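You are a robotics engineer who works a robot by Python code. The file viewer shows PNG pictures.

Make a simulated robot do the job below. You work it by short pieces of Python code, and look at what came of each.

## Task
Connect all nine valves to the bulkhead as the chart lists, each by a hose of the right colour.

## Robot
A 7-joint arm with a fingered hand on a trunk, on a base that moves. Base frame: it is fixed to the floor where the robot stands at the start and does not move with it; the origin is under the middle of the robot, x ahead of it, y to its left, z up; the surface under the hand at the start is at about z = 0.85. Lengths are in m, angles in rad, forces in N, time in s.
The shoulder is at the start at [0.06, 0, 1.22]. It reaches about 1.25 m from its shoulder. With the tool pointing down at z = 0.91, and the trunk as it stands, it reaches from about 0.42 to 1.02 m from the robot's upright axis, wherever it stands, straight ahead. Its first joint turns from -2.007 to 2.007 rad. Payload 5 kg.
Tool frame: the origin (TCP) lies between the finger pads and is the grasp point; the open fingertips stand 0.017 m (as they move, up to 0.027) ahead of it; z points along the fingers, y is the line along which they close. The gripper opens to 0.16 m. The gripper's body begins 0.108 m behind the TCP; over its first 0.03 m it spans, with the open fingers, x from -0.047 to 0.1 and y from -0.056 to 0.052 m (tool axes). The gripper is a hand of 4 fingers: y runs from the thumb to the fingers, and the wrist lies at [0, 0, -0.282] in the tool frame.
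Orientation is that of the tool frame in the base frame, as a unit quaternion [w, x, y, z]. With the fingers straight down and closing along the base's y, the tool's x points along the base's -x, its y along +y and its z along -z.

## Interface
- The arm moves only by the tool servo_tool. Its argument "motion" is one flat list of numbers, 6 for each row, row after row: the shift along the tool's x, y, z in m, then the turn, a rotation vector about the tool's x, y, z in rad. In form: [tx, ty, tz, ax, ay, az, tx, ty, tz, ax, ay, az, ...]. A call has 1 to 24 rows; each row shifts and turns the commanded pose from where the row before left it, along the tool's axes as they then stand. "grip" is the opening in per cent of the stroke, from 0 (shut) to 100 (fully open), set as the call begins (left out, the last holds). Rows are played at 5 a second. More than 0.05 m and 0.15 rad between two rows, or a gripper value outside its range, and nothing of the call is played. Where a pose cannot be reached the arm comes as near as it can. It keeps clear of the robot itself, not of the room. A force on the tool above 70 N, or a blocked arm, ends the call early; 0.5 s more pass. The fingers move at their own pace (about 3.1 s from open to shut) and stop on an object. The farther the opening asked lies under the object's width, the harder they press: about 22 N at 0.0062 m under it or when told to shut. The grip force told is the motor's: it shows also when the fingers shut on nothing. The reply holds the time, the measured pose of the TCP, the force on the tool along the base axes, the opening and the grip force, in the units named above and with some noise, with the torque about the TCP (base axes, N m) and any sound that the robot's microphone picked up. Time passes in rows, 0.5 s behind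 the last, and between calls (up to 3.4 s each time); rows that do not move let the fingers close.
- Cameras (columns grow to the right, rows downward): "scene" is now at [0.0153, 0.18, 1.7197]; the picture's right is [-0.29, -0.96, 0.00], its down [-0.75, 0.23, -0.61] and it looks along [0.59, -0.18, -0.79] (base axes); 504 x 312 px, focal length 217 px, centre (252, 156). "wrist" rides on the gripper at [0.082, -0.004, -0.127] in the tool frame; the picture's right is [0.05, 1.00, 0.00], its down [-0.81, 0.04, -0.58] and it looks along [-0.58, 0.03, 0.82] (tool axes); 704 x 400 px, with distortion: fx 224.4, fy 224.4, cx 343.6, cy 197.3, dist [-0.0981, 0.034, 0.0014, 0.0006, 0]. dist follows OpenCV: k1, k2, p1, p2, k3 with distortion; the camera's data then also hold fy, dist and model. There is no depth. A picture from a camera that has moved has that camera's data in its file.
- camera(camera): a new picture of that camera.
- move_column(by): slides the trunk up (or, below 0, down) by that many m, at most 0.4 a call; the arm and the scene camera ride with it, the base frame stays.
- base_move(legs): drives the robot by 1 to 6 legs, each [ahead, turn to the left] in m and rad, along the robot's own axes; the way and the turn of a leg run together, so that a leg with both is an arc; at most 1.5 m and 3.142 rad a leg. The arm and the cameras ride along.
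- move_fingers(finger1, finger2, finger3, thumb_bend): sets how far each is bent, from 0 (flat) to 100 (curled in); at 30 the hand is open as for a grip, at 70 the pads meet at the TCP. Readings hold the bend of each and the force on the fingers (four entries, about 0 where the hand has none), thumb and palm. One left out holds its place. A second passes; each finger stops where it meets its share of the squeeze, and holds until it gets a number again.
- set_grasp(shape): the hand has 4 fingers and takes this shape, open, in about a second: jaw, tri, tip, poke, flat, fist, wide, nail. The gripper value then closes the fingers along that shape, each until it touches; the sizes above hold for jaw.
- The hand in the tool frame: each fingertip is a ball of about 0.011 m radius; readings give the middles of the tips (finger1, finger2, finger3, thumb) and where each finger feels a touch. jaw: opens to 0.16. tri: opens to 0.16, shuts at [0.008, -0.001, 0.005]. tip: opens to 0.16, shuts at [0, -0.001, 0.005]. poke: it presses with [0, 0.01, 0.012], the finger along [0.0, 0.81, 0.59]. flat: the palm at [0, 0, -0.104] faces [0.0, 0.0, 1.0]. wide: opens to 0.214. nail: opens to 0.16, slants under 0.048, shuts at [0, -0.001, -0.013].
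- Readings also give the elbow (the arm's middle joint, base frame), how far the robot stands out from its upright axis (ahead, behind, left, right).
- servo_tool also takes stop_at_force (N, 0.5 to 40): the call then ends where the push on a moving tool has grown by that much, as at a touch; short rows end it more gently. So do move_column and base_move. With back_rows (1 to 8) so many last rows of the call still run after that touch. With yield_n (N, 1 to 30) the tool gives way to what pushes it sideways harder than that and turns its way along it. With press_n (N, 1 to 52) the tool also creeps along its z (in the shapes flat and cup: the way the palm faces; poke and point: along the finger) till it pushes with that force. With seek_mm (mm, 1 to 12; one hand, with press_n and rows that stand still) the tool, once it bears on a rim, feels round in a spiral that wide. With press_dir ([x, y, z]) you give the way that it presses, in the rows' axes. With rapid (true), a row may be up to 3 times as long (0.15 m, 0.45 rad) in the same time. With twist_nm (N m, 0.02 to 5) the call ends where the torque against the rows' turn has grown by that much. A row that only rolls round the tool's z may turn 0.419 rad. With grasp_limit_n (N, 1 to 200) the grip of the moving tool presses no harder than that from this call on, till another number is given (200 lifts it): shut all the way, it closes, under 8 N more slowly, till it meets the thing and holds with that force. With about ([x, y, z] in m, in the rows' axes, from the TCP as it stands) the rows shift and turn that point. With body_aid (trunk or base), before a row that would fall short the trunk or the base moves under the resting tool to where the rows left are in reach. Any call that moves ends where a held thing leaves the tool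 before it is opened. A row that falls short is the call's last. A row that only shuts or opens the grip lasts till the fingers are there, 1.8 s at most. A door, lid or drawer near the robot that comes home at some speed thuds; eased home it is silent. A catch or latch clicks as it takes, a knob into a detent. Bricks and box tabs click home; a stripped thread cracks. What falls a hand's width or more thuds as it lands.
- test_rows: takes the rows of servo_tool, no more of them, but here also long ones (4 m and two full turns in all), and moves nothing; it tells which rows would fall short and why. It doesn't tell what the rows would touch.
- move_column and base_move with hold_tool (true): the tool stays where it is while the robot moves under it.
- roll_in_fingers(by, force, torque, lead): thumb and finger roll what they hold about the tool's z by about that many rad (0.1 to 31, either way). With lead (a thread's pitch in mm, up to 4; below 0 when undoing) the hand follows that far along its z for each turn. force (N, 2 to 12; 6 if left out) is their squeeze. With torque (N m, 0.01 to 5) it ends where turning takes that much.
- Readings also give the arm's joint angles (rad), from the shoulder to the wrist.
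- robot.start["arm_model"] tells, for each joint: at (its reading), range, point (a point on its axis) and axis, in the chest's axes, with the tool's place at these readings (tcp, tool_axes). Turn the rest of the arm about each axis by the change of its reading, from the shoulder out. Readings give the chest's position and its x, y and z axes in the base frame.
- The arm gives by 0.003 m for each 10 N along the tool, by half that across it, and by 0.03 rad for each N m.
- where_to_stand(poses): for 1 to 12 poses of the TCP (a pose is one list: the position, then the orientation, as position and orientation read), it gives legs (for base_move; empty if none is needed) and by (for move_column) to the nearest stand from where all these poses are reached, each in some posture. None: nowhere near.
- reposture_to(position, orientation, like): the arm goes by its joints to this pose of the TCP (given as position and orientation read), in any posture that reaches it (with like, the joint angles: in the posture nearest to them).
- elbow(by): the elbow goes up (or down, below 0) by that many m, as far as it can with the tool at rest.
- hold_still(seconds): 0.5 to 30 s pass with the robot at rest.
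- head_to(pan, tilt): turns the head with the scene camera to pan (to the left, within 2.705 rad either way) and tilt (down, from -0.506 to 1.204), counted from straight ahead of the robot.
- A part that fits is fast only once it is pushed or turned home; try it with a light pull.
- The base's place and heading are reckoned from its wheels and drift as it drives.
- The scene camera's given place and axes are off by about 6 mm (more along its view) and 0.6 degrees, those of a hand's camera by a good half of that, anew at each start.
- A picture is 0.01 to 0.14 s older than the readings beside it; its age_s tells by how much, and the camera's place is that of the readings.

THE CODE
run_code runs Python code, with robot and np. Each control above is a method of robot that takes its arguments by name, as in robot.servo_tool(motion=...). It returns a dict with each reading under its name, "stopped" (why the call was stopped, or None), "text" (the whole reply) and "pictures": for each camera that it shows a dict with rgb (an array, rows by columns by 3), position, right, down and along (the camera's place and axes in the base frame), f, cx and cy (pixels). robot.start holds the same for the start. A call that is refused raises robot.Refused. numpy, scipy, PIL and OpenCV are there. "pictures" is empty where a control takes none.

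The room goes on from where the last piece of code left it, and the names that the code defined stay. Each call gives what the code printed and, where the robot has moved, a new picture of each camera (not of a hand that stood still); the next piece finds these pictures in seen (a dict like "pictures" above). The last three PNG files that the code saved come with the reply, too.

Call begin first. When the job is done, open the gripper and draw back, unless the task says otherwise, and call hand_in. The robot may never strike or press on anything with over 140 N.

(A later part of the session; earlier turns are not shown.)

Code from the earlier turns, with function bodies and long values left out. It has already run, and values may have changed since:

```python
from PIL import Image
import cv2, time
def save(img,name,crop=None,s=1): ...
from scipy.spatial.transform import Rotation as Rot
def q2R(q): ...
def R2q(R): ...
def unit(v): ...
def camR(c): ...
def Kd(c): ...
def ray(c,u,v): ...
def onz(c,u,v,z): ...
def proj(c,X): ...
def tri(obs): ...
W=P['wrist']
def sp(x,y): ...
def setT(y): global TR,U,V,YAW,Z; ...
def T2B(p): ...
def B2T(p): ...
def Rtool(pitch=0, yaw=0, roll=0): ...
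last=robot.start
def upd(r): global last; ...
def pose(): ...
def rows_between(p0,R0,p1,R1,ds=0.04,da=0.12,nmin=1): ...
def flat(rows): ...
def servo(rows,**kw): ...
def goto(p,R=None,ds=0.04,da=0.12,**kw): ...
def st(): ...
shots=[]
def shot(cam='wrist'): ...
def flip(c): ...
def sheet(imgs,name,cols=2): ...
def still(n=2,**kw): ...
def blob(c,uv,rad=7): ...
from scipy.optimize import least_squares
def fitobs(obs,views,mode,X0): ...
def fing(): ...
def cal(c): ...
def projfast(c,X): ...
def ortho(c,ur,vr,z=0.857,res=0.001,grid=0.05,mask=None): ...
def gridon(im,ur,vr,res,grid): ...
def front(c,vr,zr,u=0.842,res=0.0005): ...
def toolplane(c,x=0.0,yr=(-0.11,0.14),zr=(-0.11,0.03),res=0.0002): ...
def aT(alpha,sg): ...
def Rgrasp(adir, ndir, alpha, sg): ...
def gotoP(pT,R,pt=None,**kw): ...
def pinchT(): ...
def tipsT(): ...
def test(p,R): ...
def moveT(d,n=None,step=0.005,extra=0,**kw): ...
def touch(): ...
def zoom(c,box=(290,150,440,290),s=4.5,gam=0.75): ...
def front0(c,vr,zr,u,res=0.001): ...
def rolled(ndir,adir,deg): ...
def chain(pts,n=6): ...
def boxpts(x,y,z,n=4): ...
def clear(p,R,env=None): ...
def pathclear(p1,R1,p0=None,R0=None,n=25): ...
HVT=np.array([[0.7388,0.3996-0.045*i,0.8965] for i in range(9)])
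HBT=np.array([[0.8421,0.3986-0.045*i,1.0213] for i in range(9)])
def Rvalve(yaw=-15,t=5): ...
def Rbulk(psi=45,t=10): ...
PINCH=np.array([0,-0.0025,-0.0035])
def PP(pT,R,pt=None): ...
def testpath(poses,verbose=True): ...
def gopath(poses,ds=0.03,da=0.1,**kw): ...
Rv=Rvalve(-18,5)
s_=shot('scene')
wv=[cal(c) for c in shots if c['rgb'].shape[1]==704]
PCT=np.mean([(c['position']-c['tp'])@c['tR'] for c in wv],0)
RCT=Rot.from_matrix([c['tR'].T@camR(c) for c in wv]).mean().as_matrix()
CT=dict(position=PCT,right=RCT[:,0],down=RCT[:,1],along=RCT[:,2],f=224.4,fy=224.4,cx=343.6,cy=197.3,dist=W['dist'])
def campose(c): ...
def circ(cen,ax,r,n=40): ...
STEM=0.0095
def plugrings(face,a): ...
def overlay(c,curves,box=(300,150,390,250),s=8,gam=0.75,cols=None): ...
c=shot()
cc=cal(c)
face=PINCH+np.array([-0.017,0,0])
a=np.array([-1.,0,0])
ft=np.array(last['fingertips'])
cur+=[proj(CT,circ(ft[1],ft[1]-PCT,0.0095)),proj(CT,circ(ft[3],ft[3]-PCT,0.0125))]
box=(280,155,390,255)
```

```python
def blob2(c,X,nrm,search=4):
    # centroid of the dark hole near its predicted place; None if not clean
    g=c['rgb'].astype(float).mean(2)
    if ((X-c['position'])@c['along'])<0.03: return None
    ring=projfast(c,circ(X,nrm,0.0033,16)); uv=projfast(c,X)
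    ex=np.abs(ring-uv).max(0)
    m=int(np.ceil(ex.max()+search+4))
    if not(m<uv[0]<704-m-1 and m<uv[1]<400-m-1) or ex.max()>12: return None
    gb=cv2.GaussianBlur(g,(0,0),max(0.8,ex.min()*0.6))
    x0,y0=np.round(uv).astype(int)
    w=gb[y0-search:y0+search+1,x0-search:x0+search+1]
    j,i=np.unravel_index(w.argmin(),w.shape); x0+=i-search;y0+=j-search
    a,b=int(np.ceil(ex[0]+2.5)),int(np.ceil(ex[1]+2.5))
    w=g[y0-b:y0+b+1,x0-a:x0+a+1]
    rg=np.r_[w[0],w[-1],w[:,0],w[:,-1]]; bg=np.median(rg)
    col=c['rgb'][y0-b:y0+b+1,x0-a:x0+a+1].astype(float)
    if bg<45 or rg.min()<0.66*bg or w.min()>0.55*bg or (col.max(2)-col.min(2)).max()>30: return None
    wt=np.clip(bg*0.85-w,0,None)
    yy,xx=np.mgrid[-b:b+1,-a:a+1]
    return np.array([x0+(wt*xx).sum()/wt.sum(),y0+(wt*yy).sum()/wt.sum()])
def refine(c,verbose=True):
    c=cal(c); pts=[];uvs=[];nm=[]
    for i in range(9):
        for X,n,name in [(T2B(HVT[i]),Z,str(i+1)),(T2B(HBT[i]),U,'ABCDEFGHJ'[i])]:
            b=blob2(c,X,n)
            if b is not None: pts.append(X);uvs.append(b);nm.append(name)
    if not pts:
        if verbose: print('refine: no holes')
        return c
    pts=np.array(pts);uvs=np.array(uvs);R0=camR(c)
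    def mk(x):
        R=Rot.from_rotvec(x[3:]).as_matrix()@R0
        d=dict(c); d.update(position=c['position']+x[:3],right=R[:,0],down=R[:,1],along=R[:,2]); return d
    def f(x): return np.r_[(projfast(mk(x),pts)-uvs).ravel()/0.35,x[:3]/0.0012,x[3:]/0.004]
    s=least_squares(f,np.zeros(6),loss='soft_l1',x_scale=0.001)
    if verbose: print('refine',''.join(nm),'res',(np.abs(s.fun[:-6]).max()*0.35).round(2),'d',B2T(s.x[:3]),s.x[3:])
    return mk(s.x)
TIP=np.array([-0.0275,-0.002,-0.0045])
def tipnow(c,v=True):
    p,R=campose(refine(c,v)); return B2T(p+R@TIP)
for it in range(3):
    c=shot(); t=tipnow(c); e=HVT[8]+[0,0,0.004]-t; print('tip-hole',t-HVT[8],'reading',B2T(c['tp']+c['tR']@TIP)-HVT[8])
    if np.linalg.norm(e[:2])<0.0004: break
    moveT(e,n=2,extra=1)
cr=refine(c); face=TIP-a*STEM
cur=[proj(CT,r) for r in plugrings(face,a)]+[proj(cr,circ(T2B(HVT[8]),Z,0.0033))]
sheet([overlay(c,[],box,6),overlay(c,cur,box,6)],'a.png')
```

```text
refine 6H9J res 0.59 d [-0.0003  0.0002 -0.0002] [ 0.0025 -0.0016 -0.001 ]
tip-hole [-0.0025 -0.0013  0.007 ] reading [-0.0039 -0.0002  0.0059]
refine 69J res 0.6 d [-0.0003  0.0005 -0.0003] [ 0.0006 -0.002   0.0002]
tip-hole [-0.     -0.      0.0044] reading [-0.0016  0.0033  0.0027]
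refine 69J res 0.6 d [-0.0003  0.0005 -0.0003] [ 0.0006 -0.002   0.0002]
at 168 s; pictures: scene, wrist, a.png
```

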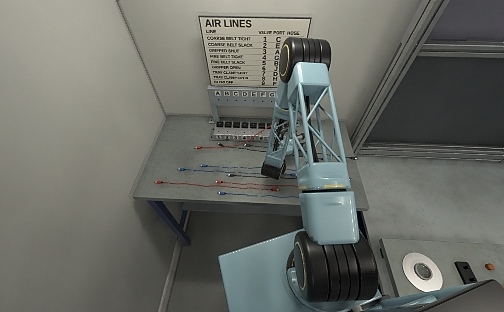

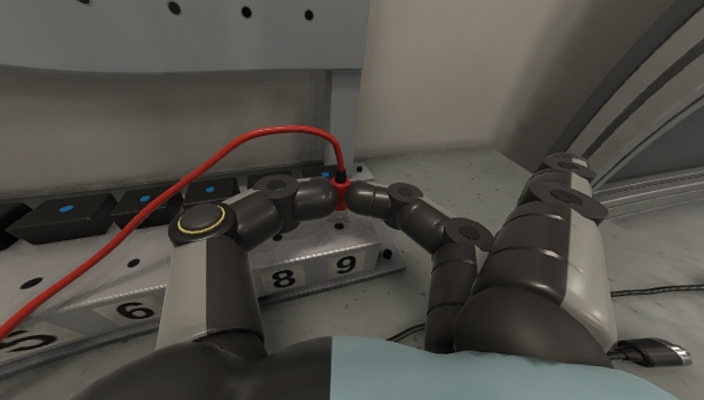

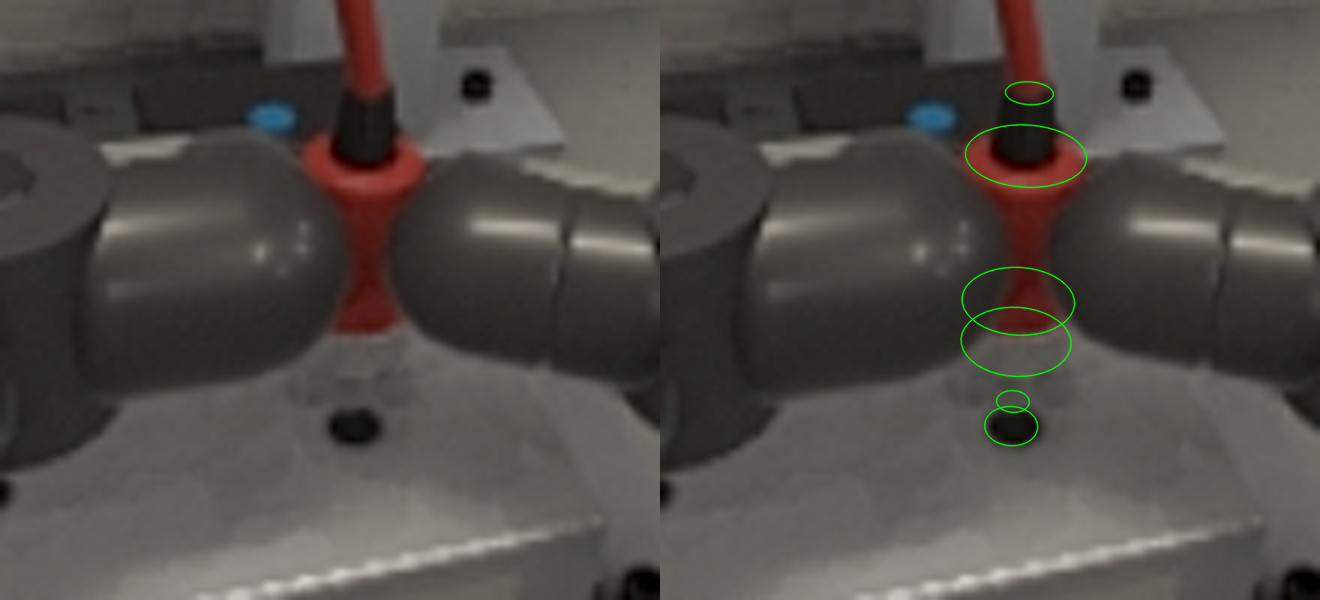

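```python
def FT():
    return B2T(last.get('mean force',last['ft_force'])).round(1)
def extra_lines():
    known=('t:','position','orientation','ft_force','mean force','moment','gripper_width','grasp_force','shape','bend','finger forces','fingertips','touch','joint','elbow','trunk','robot x','stands','chest','head')
    return [l for l in last['text'].split('\n') if not l.startswith(known)]
ims=[]
for i in range(10):
    moveT((0,0,-0.0015),n=1,extra=2)
    c=shot(); t=tipnow(c,False)
    print(i,t-HVT[8],FT(),last['finger forces'],extra_lines()); 
    if i in (2,5): ims.append(overlay(c,[],box,6))
    if FT()[2]>6: break
touch(); ims.append(overlay(c,[],box,6)); sheet(ims,'a.png')
```

```text
0 [0.0001 0.0001 0.003 ] [-0.2 -0.   0. ] [0.0, 21.8, 0.0, 0.0, 22.4, 0.1] []
1 [0.0007 0.0004 0.0018] [ 0.1  0.2 -0.4] [0.0, 21.8, 0.0, 0.1, 22.3, 0.0] []
2 [ 0.0012  0.0005 -0.    ] [ 0.6  0.2 -0.2] [0.0, 21.9, 0.0, 0.1, 22.4, 0.0] []
3 [ 0.0001 -0.0008 -0.0004] [-0.3 -1.6  0. ] [0.0, 23.2, 0.1, 0.1, 21.8, 0.1] []
4 [ 0.0005 -0.0003 -0.0013] [-0.5 -2.6  1.5] [0.0, 23.7, 0.0, 0.1, 21.2, 0.1] []
5 [ 0.001  -0.     -0.0026] [-0.6 -1.3  3.3] [0.1, 23.5, 0.0, 0.0, 21.8, 0.0] []
6 [ 0.0004 -0.0002 -0.0034] [ 0.9 -2.3  5.5] [0.0, 23.6, 0.0, 0.0, 21.2, 0.0] []
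7 [ 0.0006  0.     -0.0052] [ 1.3 -2.5  7.4] [0.0, 23.6, 0.1, 0.0, 21.3, 0.0] []
    touch: [-, [-0.0027, 0.0042, -0.0036], -, [0.0005, -0.0069, -0.0046]]
at 175 s; pictures: scene, wrist, a.png
```

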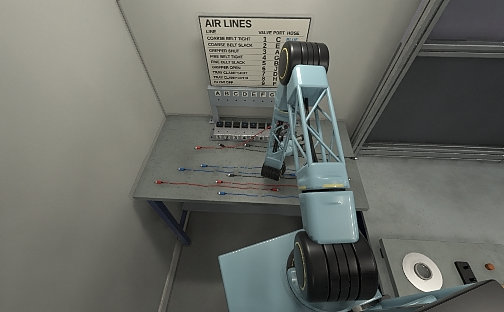

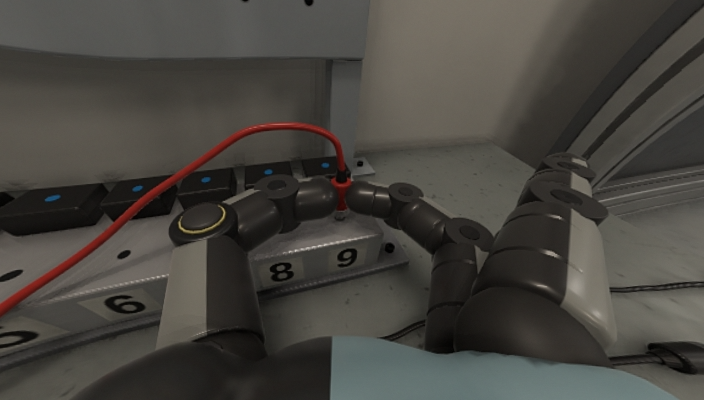

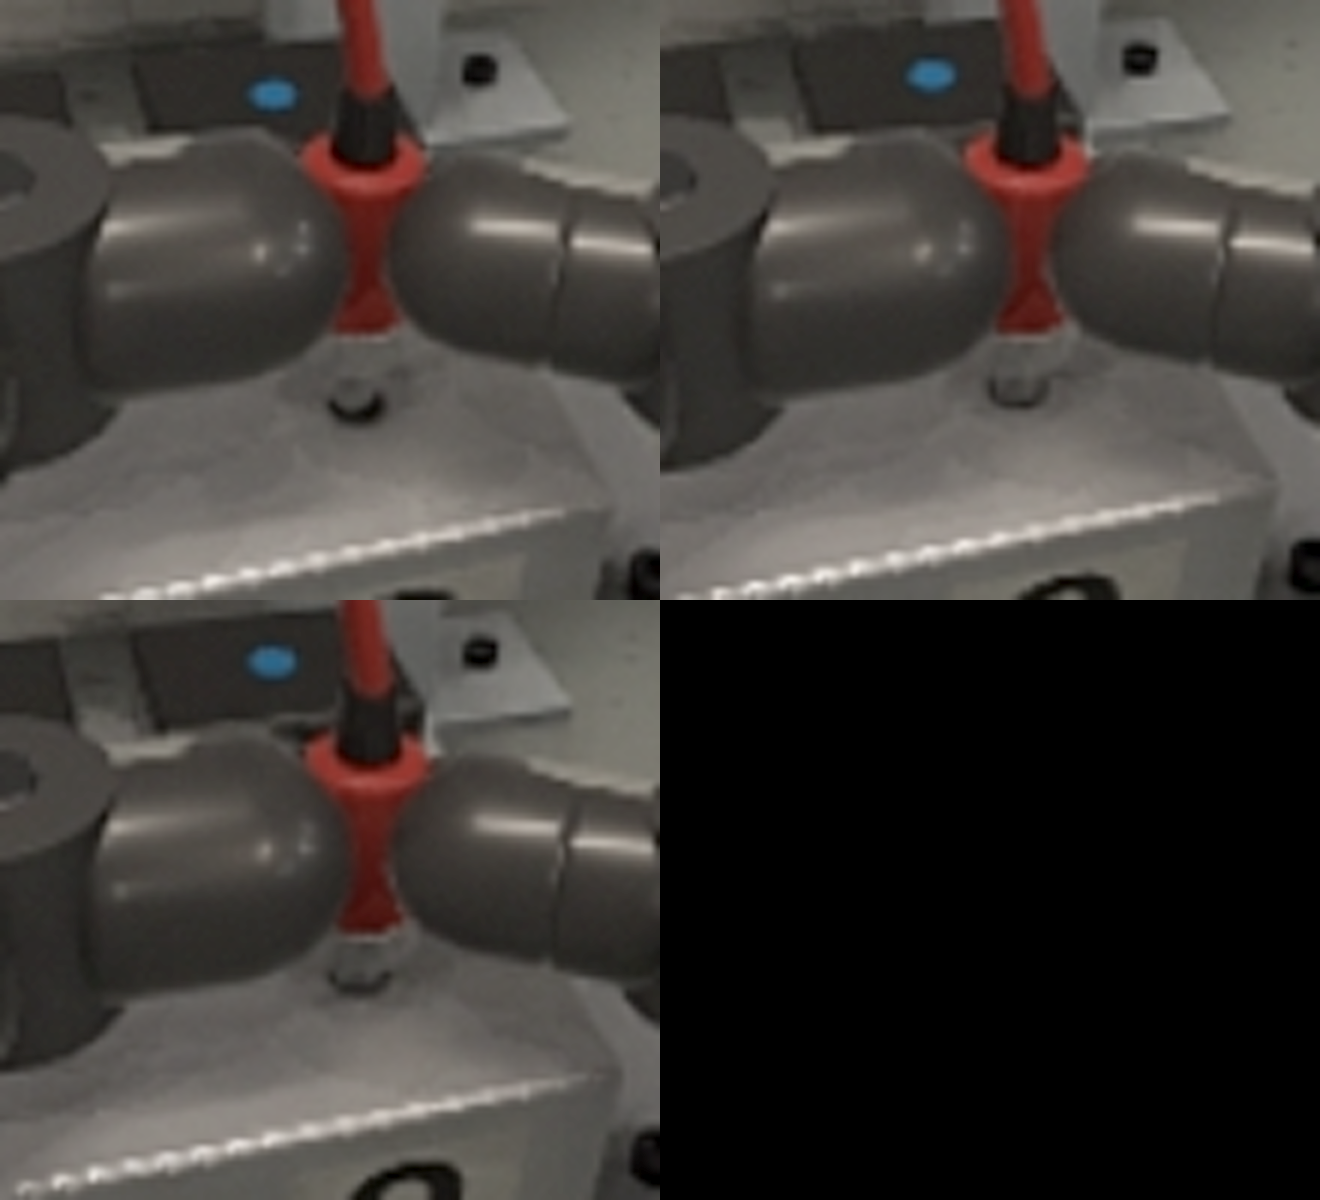

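```python
ims=[]
for i in range(9):
    moveT((0,-0.0002,-0.0013),n=1,extra=2)
    c=shot(); t=tipnow(c,False)
    print(i,t-HVT[8],FT(),last['moment'],last['finger forces'],extra_lines()); 
    if i in (2,5): ims.append(overlay(c,[],box,6))
    if FT()[2]>20: break
touch(); ims.append(overlay(c,[],box,6)); sheet(ims,'a.png')
```

```text
0 [ 0.0008 -0.0001 -0.0056] [-0.3 -2.   8.6] [-0.02, 0.04, 0.0] [0.0, 23.1, 0.1, 0.0, 21.8, 0.1] []
1 [-0.0003 -0.0009 -0.0052] [-0.3 -1.  10.9] [0.02, 0.04, 0.02] [0.0, 23.1, 0.0, 0.1, 21.9, 0.1] []
2 [ 0.0004 -0.0003 -0.0081] [-0.2 -1.6 11.9] [0.02, 0.01, 0.01] [0.0, 23.3, 0.1, 0.0, 22.0, 0.1] []
3 [ 0.0008  0.0001 -0.0098] [-0.3 -1.5 10.1] [0.01, 0.02, 0.05] [0.0, 23.3, 0.0, 0.0, 21.9, 0.0] ['heard: snap']
4 [ 0.0001 -0.0005 -0.01  ] [-0.6  0.6 11.3] [0.03, -0.01, 0.02] [0.0, 22.8, 0.1, 0.0, 22.9, 0.0] []
5 [ 0.     -0.0005 -0.0101] [ 0.   0.1 12.8] [0.01, 0.02, 0.0] [0.0, 23.1, 0.0, 0.0, 22.4, 0.0] []
6 [ 0.     -0.0004 -0.0103] [-0.1  0.8 16.1] [0.06, 0.01, 0.0] [0.0, 23.0, 0.1, 0.0, 23.3, 0.0] []
7 [-0.0003 -0.0004 -0.0105] [-0.9  1.3 18.7] [0.05, 0.03, 0.0] [0.1, 23.5, 0.0, 0.2, 24.3, 0.0] []
8 [-0.0002 -0.0004 -0.0119] [-0.6  1.2 20.7] [0.07, 0.03, 0.01] [0.0, 24.8, 0.0, 0.0, 26.7, 0.1] []
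    touch: [-, [-0.0023, 0.0045, -0.0049], -, [-0.0017, -0.0073, -0.0048]]
at 181 s; pictures: scene, wrist, a.png
```

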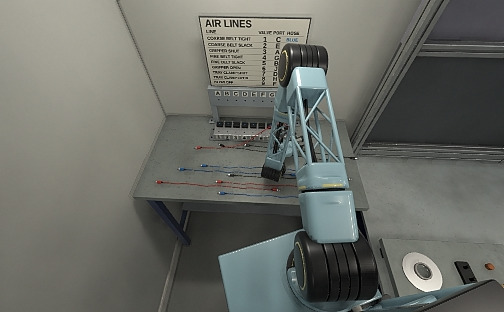

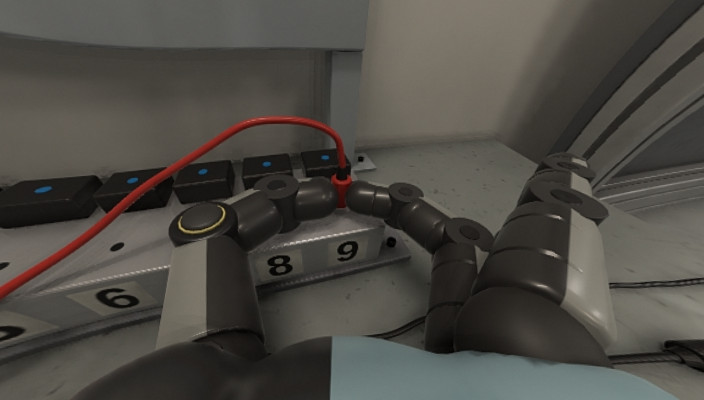

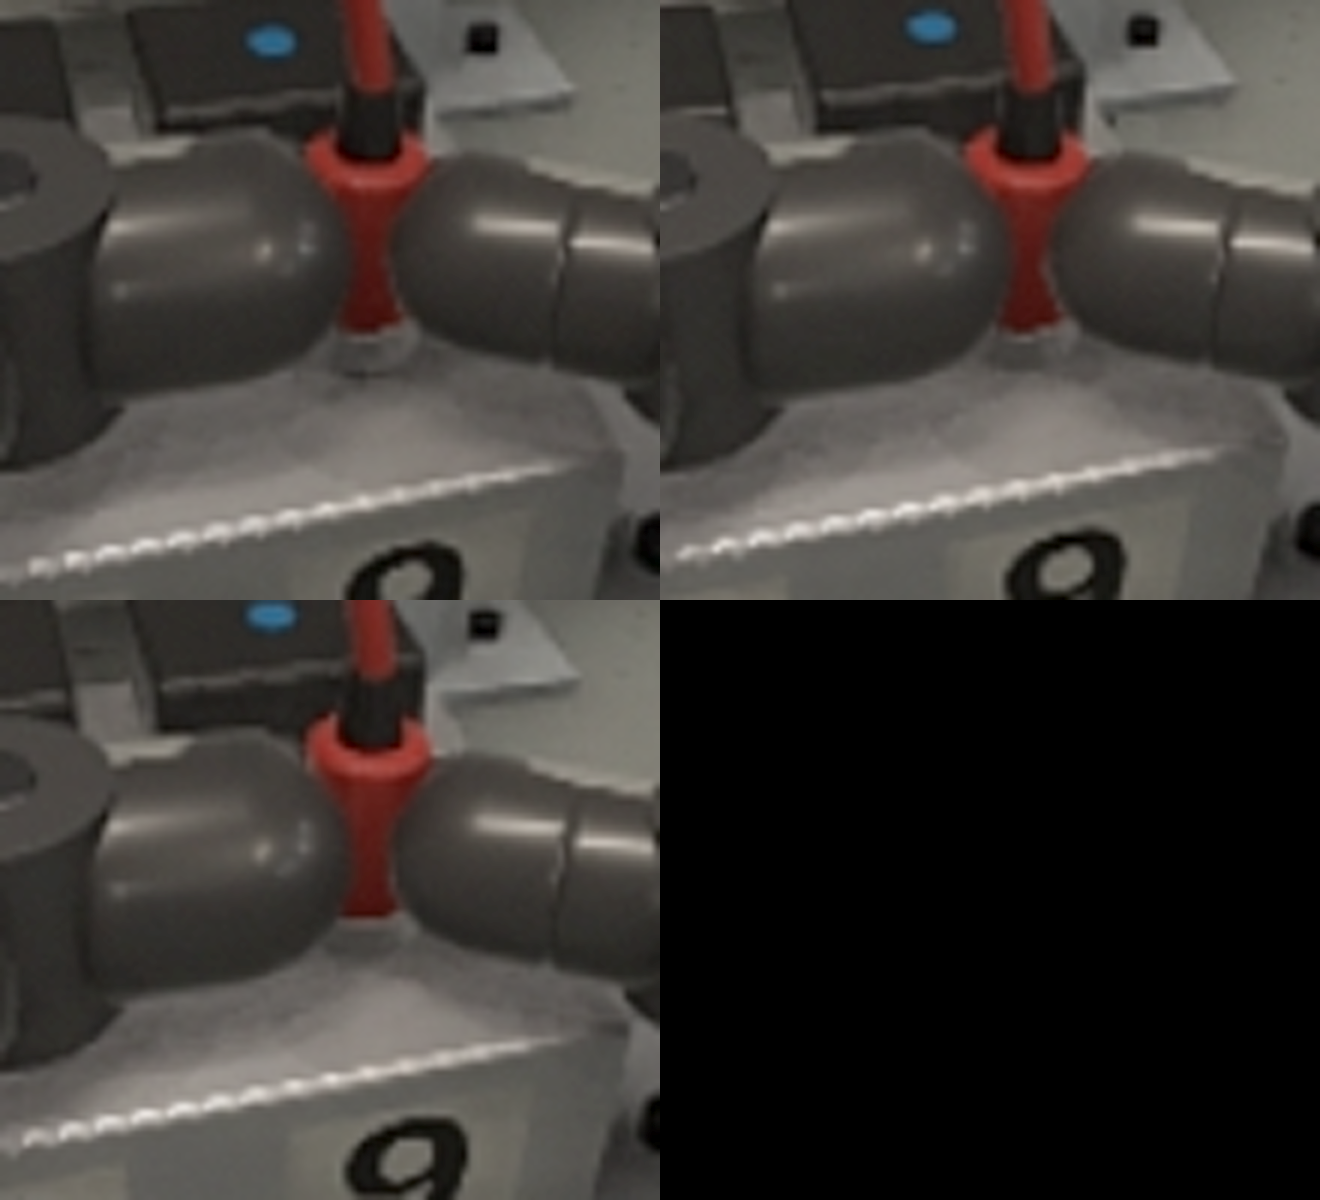

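```python
for i in range(8):
    moveT((0,0,0.002 if FT()[2]>6 else 0.001),n=1,extra=2)
    c=shot(); t=tipnow(c,False); print(i,t-HVT[8],FT(),extra_lines())
    if FT()[2]<-3: break
moveT((0,0,-0.0015),n=1,extra=2); print(FT())
still(5,grip=16); fing(); print(FT(),extra_lines())
ims=[overlay(shot(),[],box,6)]
p,R=pose(); d=-B2T(R[:,2]); d[2]=0
moveT(unit(d)*0.03,step=0.006,stop_at_force=5); print(FT(),extra_lines())
ims.append(overlay(shot(),[],(280,120,390,220),6)); sheet(ims,'a.png')
```

```text
0 [-0.0002 -0.0004 -0.0119] [ 0.2  1.2 14. ] []
1 [-0.0003 -0.0003 -0.0118] [-1.4  0.9  8.1] []
2 [-0.0003 -0.0003 -0.0118] [-1.3  1.3  2. ] []
3 [-0.0006 -0.0006 -0.0115] [-2.  2.  1.] []
4 [-0.0007 -0.0007 -0.0114] [-0.5  2.5 -3.1] []
[-0.5  3.1 -0.3]
nail w 0.0258 bend [1.0, 69.0, 2.0, 54.0] tips [[0.0304, 0.1254, -0.0154], [0.0, 0.0231, -0.0113], [-0.03, 0.1253, -0.0151], [-0.0001, -0.0261, -0.0139]] ff [0.0, 0.0, 0.1, 0.0, 0.0, 0.0] gf 0.1
[-0.6  0.7 -0.1] []
[-0.2  0.2 -0.2] []
at 189 s; pictures: scene, wrist, a.png
```

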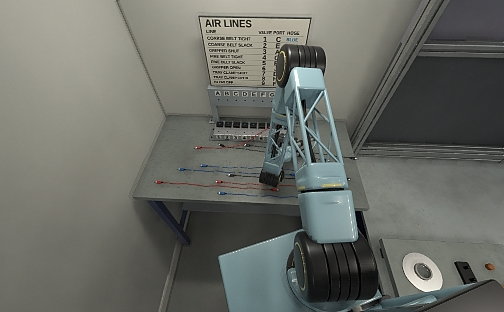

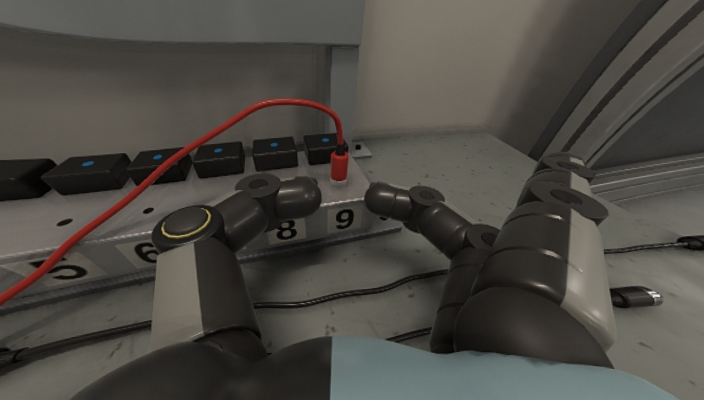

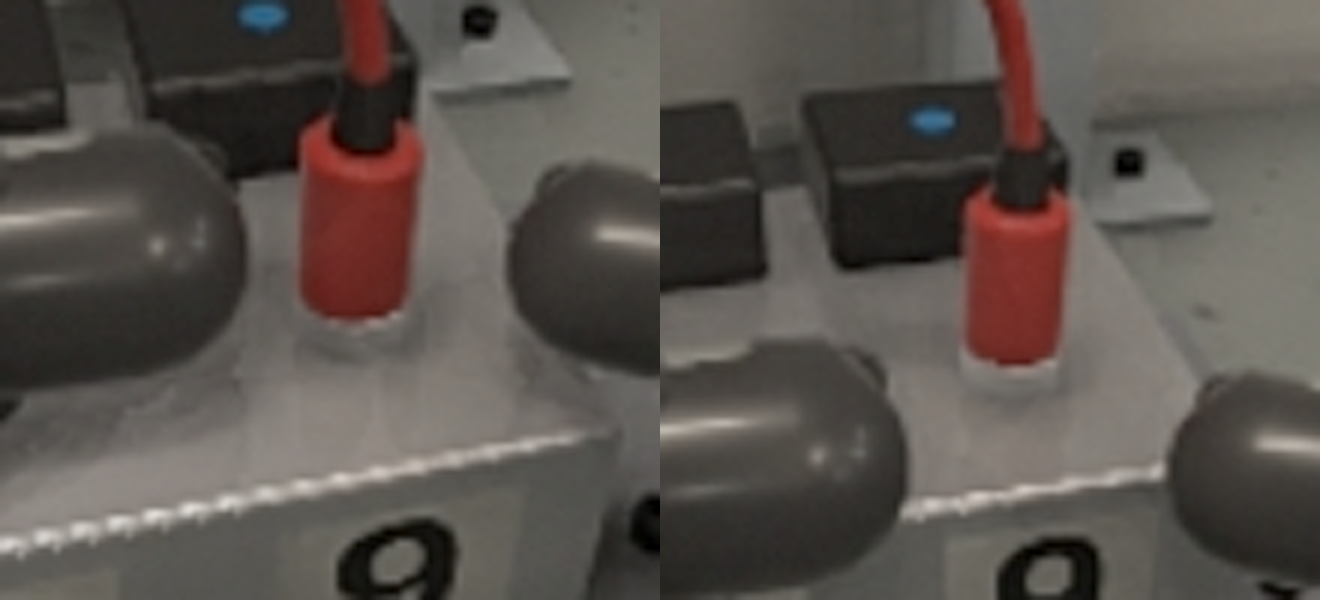

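```python
def handmask():
    m=np.ones((400,704),np.uint8)
    cv2.fillPoly(m,[np.array([[60,400],[145,345],[150,225],[170,170],[200,152],[235,160],[240,230],[270,335],[340,328],[420,340],[435,220],[448,175],[480,165],[525,160],[550,143],[595,155],[628,205],[615,260],[612,350],[690,400]])],0)
    return m
HM=handmask()
def mosaic(cs,ur=(0.34,0.92),vr=(-0.33,0.75),res=0.0008,z=0.8565):
    us=np.arange(ur[1],ur[0],-res);vs=np.arange(vr[1],vr[0],-res)
    X=us[:,None,None]*U+vs[None,:,None]*V+z*Z
    best=np.full(X.shape[:2],1e9);out=np.zeros(X.shape,np.uint8)
    for c in cs:
        c=cal(c); m=np.clip(projfast(c,X),-10,2000).astype(np.float32)
        ok=cv2.remap(HM,m[...,0],m[...,1],cv2.INTER_NEAREST)>0
        im=cv2.remap(c['rgb'],m[...,0],m[...,1],cv2.INTER_CUBIC)
        d=np.linalg.norm(X-c['position'],axis=-1)+10*(~ok)
        s=d<best; out[s]=im[s]; best[s]=d[s]
    out=np.clip(255*(out/255.)**0.8,0,255).astype(np.uint8)
    return gridon(out,ur,vr,res,0.05)
Rov=Rtool(0,-180)@Rot.from_euler('y',15,degrees=True).as_matrix()
print(B2T(Rov.T))
path=[PP((0.70,0.06,0.97),pose()[1]),PP((0.66,0.06,1.10),Rov)]
testpath(path)
```

```text
[[ 0.9659  0.      0.2588]
 [ 0.     -1.      0.    ]
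 [ 0.2588  0.     -0.9659]]
every row is in reach [(0.0028, 'th', 'manif', np.float64(0.0)), (0.063, 'th', 'manif', np.float64(0.0))]
at 189 s; pictures: scene, wrist
```

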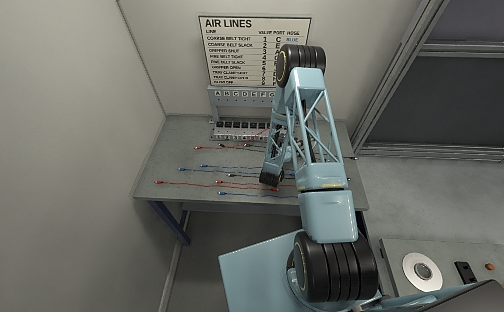

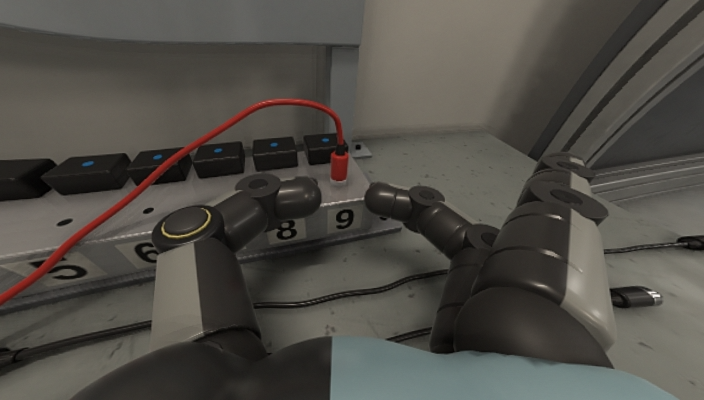

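```python
Rov=Rtool(0,-180)@Rot.from_euler('y',25,degrees=True).as_matrix()
def overview(vs=(-0.08,0.12,0.32,0.52),name='map.png',u=0.66,z=1.08,**kw):
    global lastov
    lastov=[]
    for k,v in enumerate(vs):
        gopath([PP((u,v,z),Rov)],ds=0.045,da=0.14,grip=100)
        while last['gripper_width']<0.15: still(3)
        lastov.append(shot())
    Image.fromarray(mosaic(lastov,**kw)).save(name)
gopath([PP((0.70,0.06,0.97),pose()[1]),PP((0.66,0.0,1.08),Rov)],da=0.14); st()
overview(); st()
sheet([c['rgb'] for c in lastov],'a.png')
```

```text
T pos [ 0.6609 -0.0002  1.0771] z [ 0.4256  0.004  -0.9049] x [ 0.9049 -0.005   0.4256] F [ 0.3 -1.  -0.6] w 0.0258 gf 0.1 q [ 0.17  0.3  -0.26  2.24  0.53  0.2   1.03]
gopath err [-0.0011  0.005   0.0004] 0.004722109955825813
T pos [0.6604 0.5225 1.0772] z [ 0.4249 -0.0027 -0.9052] x [0.9052 0.0029 0.4249] F [-0.5 -0.1  0. ] w 0.1602 gf 0.0 q [-0.8   0.67 -0.49  1.68 -0.03  0.55  2.39]
at 199 s; pictures: scene, wrist, map.png, a.png
```

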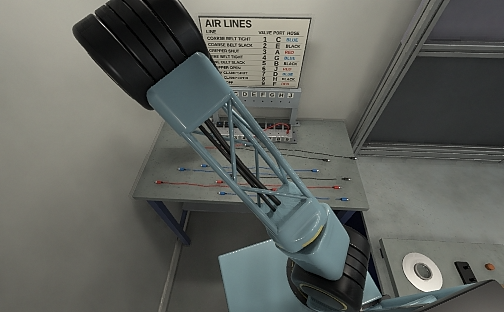

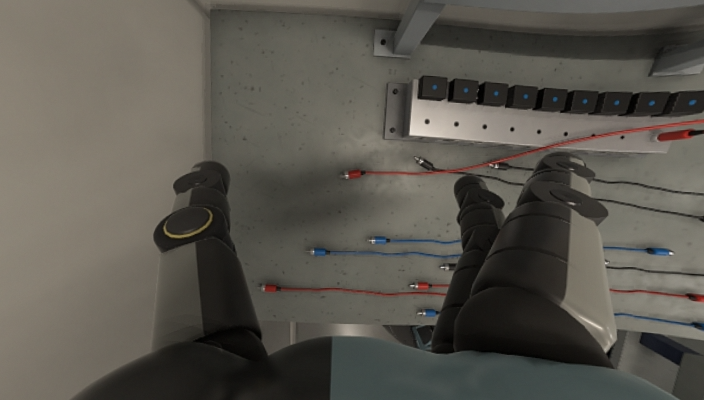

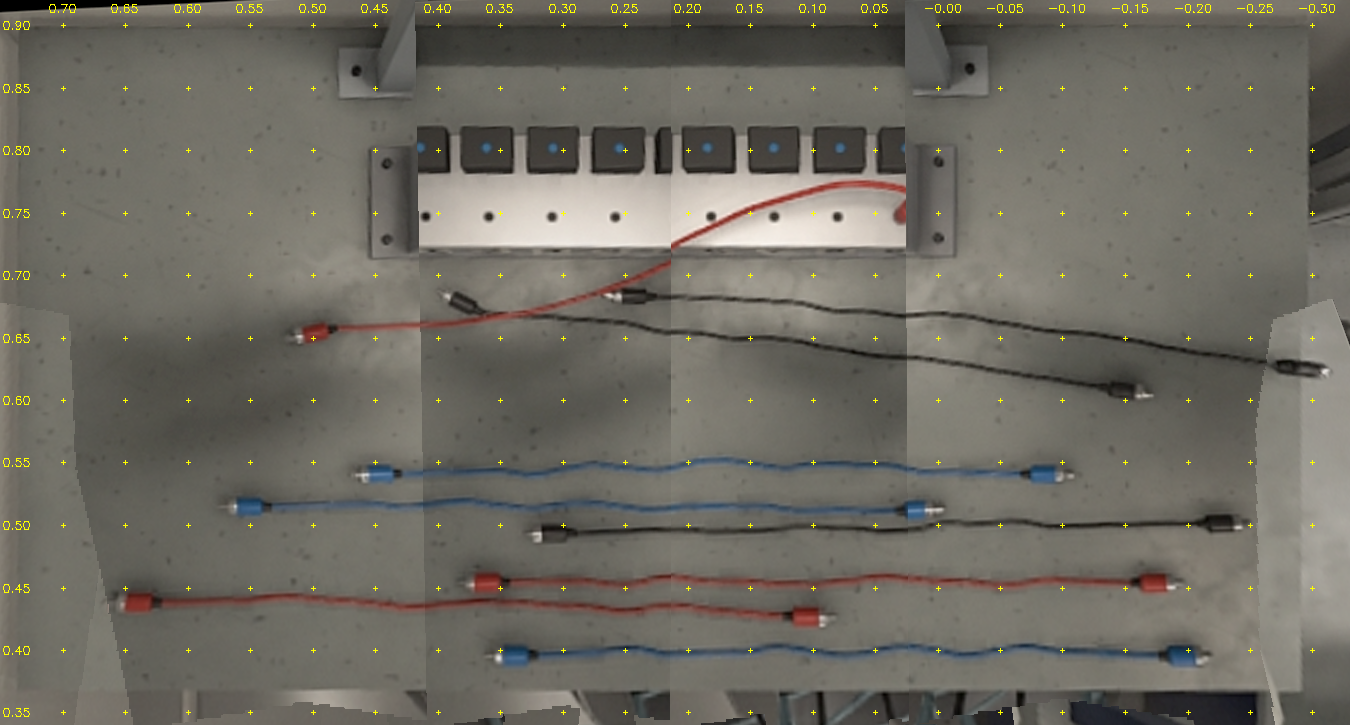

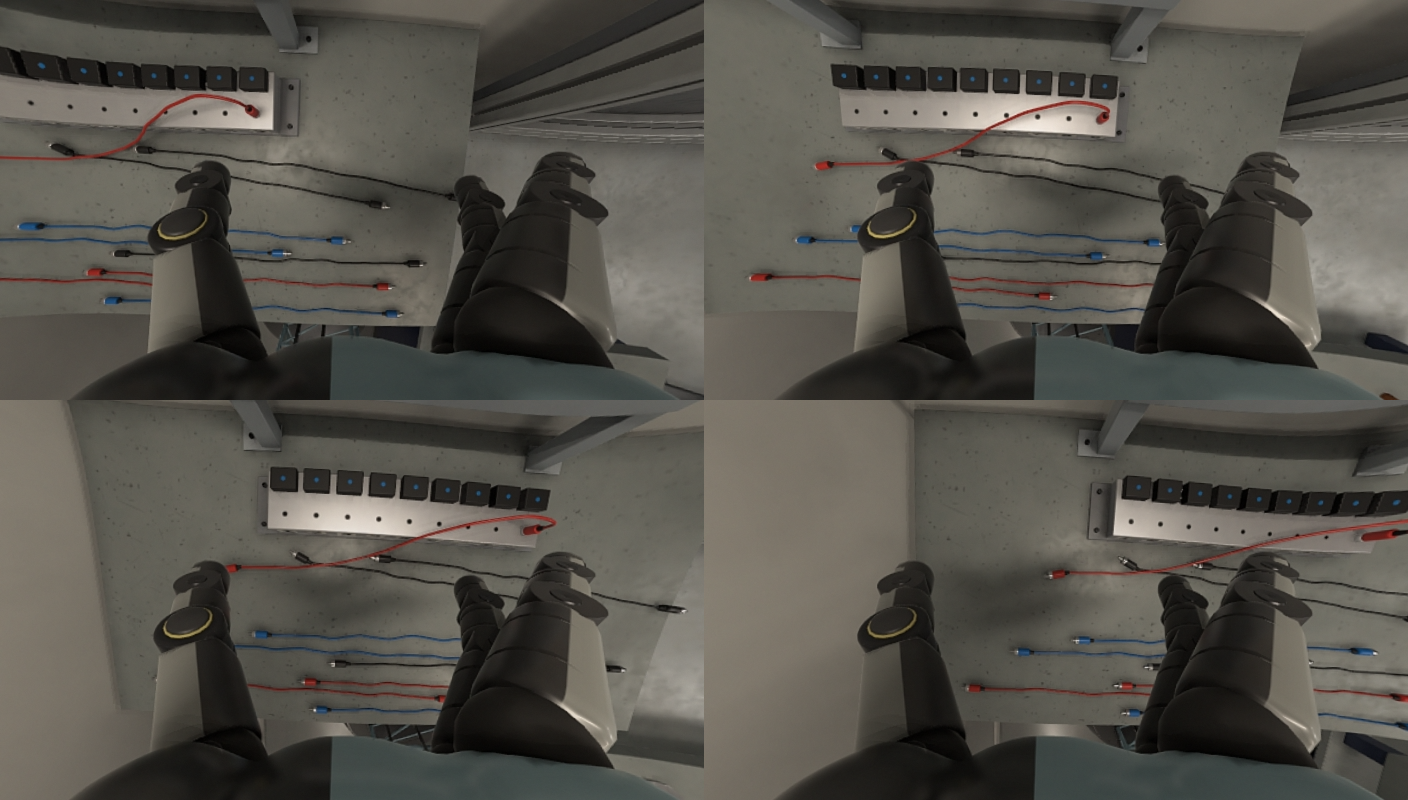

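```python
gopath([PP((0.66,-0.15,1.04),Rov)],ds=0.045)
still(2); c1=shot(); upd(robot.hold_still(seconds=15)); c2=shot()
a=ortho(c1,(0.45,0.80),(-0.35,0.15),res=0.0007); b=ortho(c2,(0.45,0.80),(-0.35,0.15),res=0.0007)
d=np.clip(np.abs(c1['rgb'].astype(int)-c2['rgb'])*4,0,255).astype(np.uint8)
sheet([a,b,c2['rgb'],d],'a.png')
sc=[c for c in shots if c['rgb'].shape[1]!=704]
print([c['id'] for c in sc])
```

```text
gopath err [-0.0015 -0.0016 -0.0063] 0.004729111874014899
[15, 17, 19, 21, 23, 25, 27, 29, 31, 33, 57, 59]
at 218 s; pictures: scene, wrist, a.png
```

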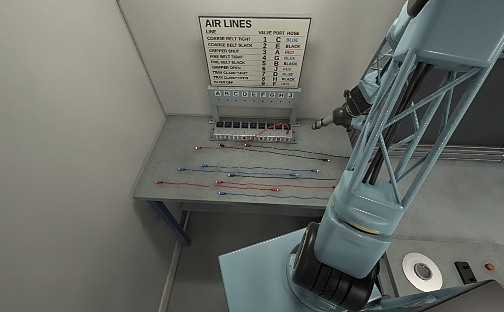

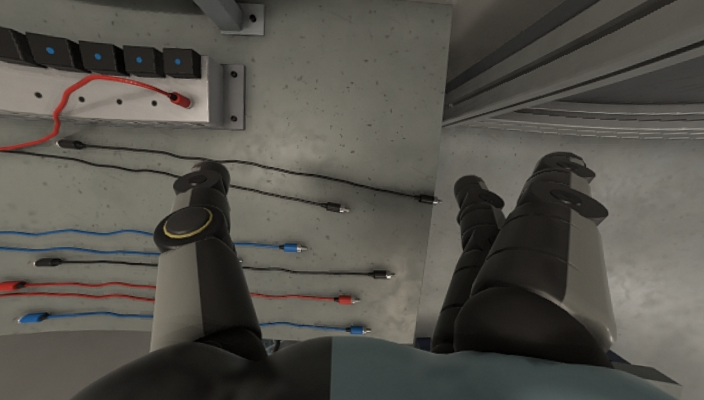

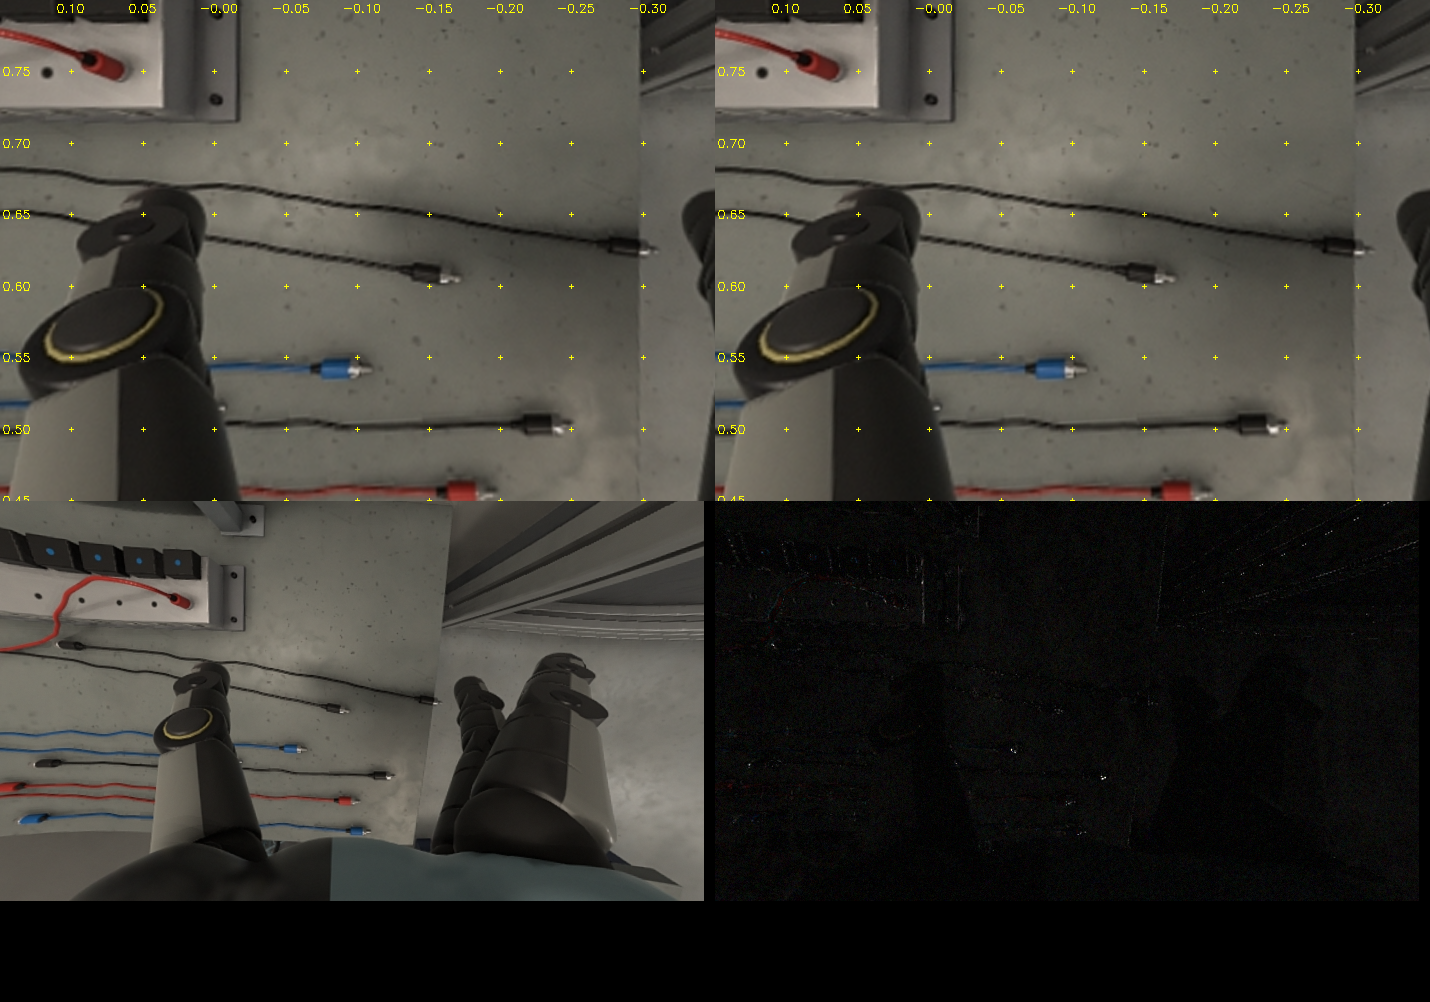

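```python
from scipy.optimize import minimize
ZP=0.8562
def softmask(c,col):
    f=c['rgb'].astype(np.float32)+4; r,g,b=f[...,0],f[...,1],f[...,2]
    if col=='red': m=((r-np.maximum(g,b))/r-0.15)/0.35
    elif col=='blue': m=((b-r)/b-0.1)/0.35
    else:
        l=f.mean(2); bg=cv2.medianBlur(cv2.dilate(l.astype(np.uint8),np.ones((3,3))),41).astype(np.float32)
        m=(0.8-l/bg)/0.35
    return np.clip(m,0,1)
def render(c,face,a,col,box,ss=4):
    im=np.zeros(((box[3]-box[1])*ss,(box[2]-box[0])*ss),np.uint8)
    def fill(rs,val):
        uv=projfast(c,np.concatenate([circ(face+a*d,a,r,20) for d,r in rs]))
        p=((uv+0.5-np.array(box[:2]))*ss-0.5)
        cv2.fillConvexPoly(im,cv2.convexHull(np.round(p*16).astype(np.int32)),val,cv2.LINE_AA,4)
    toward=(c['position']-face)@a>-0.015
    parts=[([(0,.0066),(-.006,.0066)],0),([(-.006,.0065),(-.0245,.0065),(-.026,.005)],255),([(-.026,.0036),(-.033,.0026)],255 if col=='black' else 0),([(-.033,.0019),(-.042,.0019)],255)]
    for rs,val in (parts[::-1] if toward else parts): fill(rs,val)
    return cv2.resize(im,(box[2]-box[0],box[3]-box[1]),interpolation=cv2.INTER_AREA)/255.
def dirT(th): th=np.radians(th); return np.array([np.cos(th),np.sin(th),0])
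GOFF=0.018
def fitplug(c,uv,th,col,z=None,rng=0.008):
    # uv: guess of the grip point (GOFF behind the collar face); th: heading of the tip (deg from +u toward +v)
    c=cal(c); z=z or ZP; M=softmask(c,col)
    p0=projfast(c,T2B([uv[0],uv[1],z])); h=int(224*0.036/np.linalg.norm(T2B([uv[0],uv[1],z])-c['position']))
    box=(max(0,int(p0[0])-h),max(0,int(p0[1])-h),min(704,int(p0[0])+h),min(400,int(p0[1])+h))
    Mb=M[box[1]:box[3],box[0]:box[2]]
    def geo(x):
        a=dirT(th+x[2]*3); return T2B(np.array([uv[0]+x[0]*.001,uv[1]+x[1]*.001,z])+a*GOFF),T2B(a)
    def cost(x):
        r=render(c,*geo(x),col,box); return float((r*(1-2*Mb)).sum())
    g=np.arange(-rng*1000,rng*1000+.1,2.)
    x0=min(([i,j,k] for i in g for j in g for k in (-4,0,4)),key=cost)
    s=minimize(cost,x0,method='Nelder-Mead',options=dict(initial_simplex=np.array(x0)+np.r_[np.zeros((1,3)),np.eye(3)*1.2],xatol=.03,fatol=.01))
    f,a=geo(s.x); q=-s.fun/render(c,f,a,col,box).sum()
    im=overlay(c,[projfast(c,r) for r in plugrings(f,a)],box,max(2,500//(2*h)))
    return np.array([uv[0]+s.x[0]*.001,uv[1]+s.x[1]*.001]),th+s.x[2]*3,q,im
def Rpick(th,tilt=0,roll=3):
    a=dirT(th); best=None
    for sg in (1,-1):
        R=Rgrasp(a,rolled((0,0,-1),a,roll*sg),90-tilt,-1)
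        if best is None or R[2,1]>best[2,1]: best=R
    return best
def yawpath(poses):
    return poses
R=Rpick(100,20,6)
path=[PP((0.64,0.2,1.06),Rov),PP((0.64,0.49,1.0),Rpick(140,10,3)),PP((0.654,0.497,0.90),R)]
if testpath(path)[0]:
    gopath(path,ds=0.04,da=0.12,grip=15); still(2); st()
    c=shot(); uv,th,q,im=fitplug(c,(0.654,0.497),100,'red'); print(uv,th,q)
    sheet([c['rgb'],im],'a.png')
```

```text
every row is in reach [(0.1603, 'th', 'manif', np.float64(0.38)), (0.0903, 'cam', 'plate', np.float64(1.0)), (0.0455, 'th', 'table', np.float64(1.0))]
gopath err [0.0002 0.001  0.004 ] 0.00314498301946519
T pos [0.6515 0.4982 0.9013] z [-0.1578  0.3222 -0.9334] x [ 0.1299 -0.9303 -0.3431] F [-0.2  0.   0.6] w 0.0237 gf 0.0 q [-0.54  0.99 -0.54  1.54  1.07  0.97  2.81]
[0.656  0.4963] 99.49498592861215 0.9087398250791235
at 224 s; pictures: scene, wrist, a.png
```

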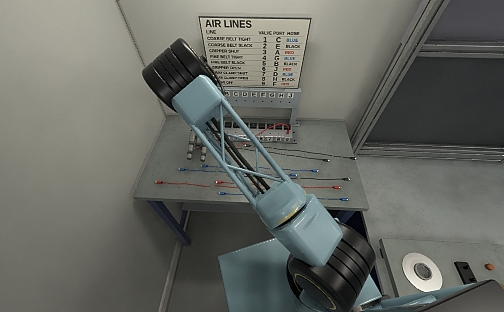

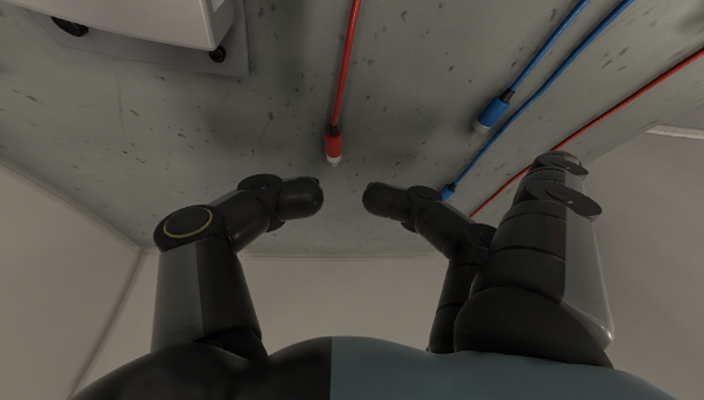

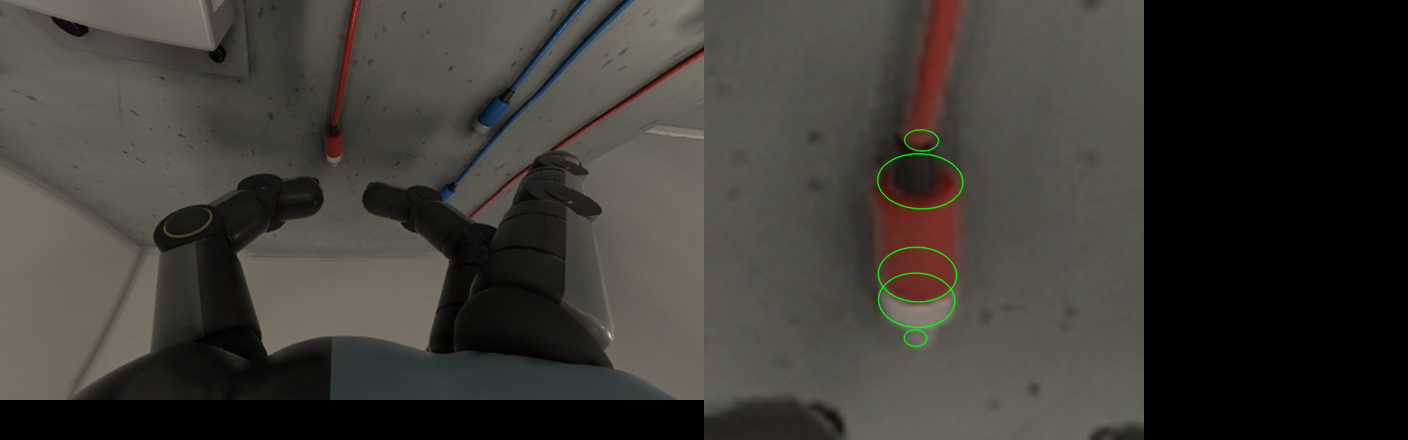

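```python
BALL=np.array([0,-0.002,-0.0128])
def campt(pt,c=None):
    c=c or shot(); p,R=campose(c); return B2T(p+R@pt)
def align(target,R,pt,tol=0.0006,n=3,ref=False):
    # bring tool point pt to target (T frame), judged by the camera's pose
    for i in range(n+1):
        c=shot(); p0,R0=campose(refine(c,False) if ref else c)
        e=T2B(target)-(p0+R0@pt); ea=np.linalg.norm(Rot.from_matrix(R0.T@R).as_rotvec())
        if (np.linalg.norm(e)<tol and ea<0.012) or i==n: break
        rows=rows_between(p0,R0,T2B(target)-R@pt,R,0.012,0.06)
        r=servo(rows+[[0]*6])
        if r.get('stopped'): break
    return c,B2T(e)
R=Rpick(th,20,8)
c,e=align([uv[0],uv[1],0.875],R,BALL); print(e,FT()); 
uv2,th2,q,im=fitplug(c,uv,th,'red',rng=0.004); print(uv2,th2,q)
r=still(8,press_n=3,press_dir=list(R.T@-Z)); st(); fing(); touch(); c=shot(); print(campt(BALL,c)); ims=[overlay(c,[],box,6)]
r=still(8,grip=0,grasp_limit_n=2); st(); fing(); touch(); c=shot(); print(campt(BALL,c)); ims+=[overlay(c,[],box,6)]
sheet(ims,'a.png')
```

```text
[-0.     -0.0002 -0.0022] [-0.3 -0.3 -0.2]
[0.6556 0.4973] 99.38184549241811 0.8921083318988099
T pos [0.6517 0.5012 0.8553] z [-0.1839  0.3203 -0.9293] x [ 0.1064 -0.9334 -0.3428] F [ 0.2 -0.5 -0.9] w 0.0237 gf 0.0 q [-0.52  1.07 -0.51  1.49  1.09  0.97  2.81]
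nail w 0.0237 bend [2.0, 70.0, 1.0, 55.0] tips [[0.0301, 0.1229, -0.0132], [-0.0004, 0.0214, -0.0122], [-0.03, 0.1253, -0.0151], [-0.0004, -0.0251, -0.0139]] ff [0.1, 0.0, 0.1, 0.0, 0.0, 0.1] gf 0.0
[0.6546 0.4966 0.8672]
T pos [0.6516 0.501  0.8553] z [-0.1876  0.318  -0.9294] x [ 0.1059 -0.9341 -0.341 ] F [0.4 0.4 1.3] w 0.0046 gf 1.8 q [-0.52  1.07 -0.51  1.49  1.08  0.97  2.82]
nail w 0.0046 bend [5.0, 74.0, 8.0, 59.0] tips [[0.0301, 0.12, -0.0112], [0.0004, 0.0117, -0.0124], [-0.0305, 0.1163, -0.007], [-0.0007, -0.017, -0.0146]] ff [0.5, 1.7, 0.0, 0.1, 1.6, 0.1] gf 1.8
    touch: [[0.0336, 0.1169, -0.0016], [0.0003, 0.0043, -0.0034], -, [0.0007, -0.0087, -0.0017]]
[0.6546 0.4966 0.8673]
at 231 s; pictures: scene, wrist, a.png
```

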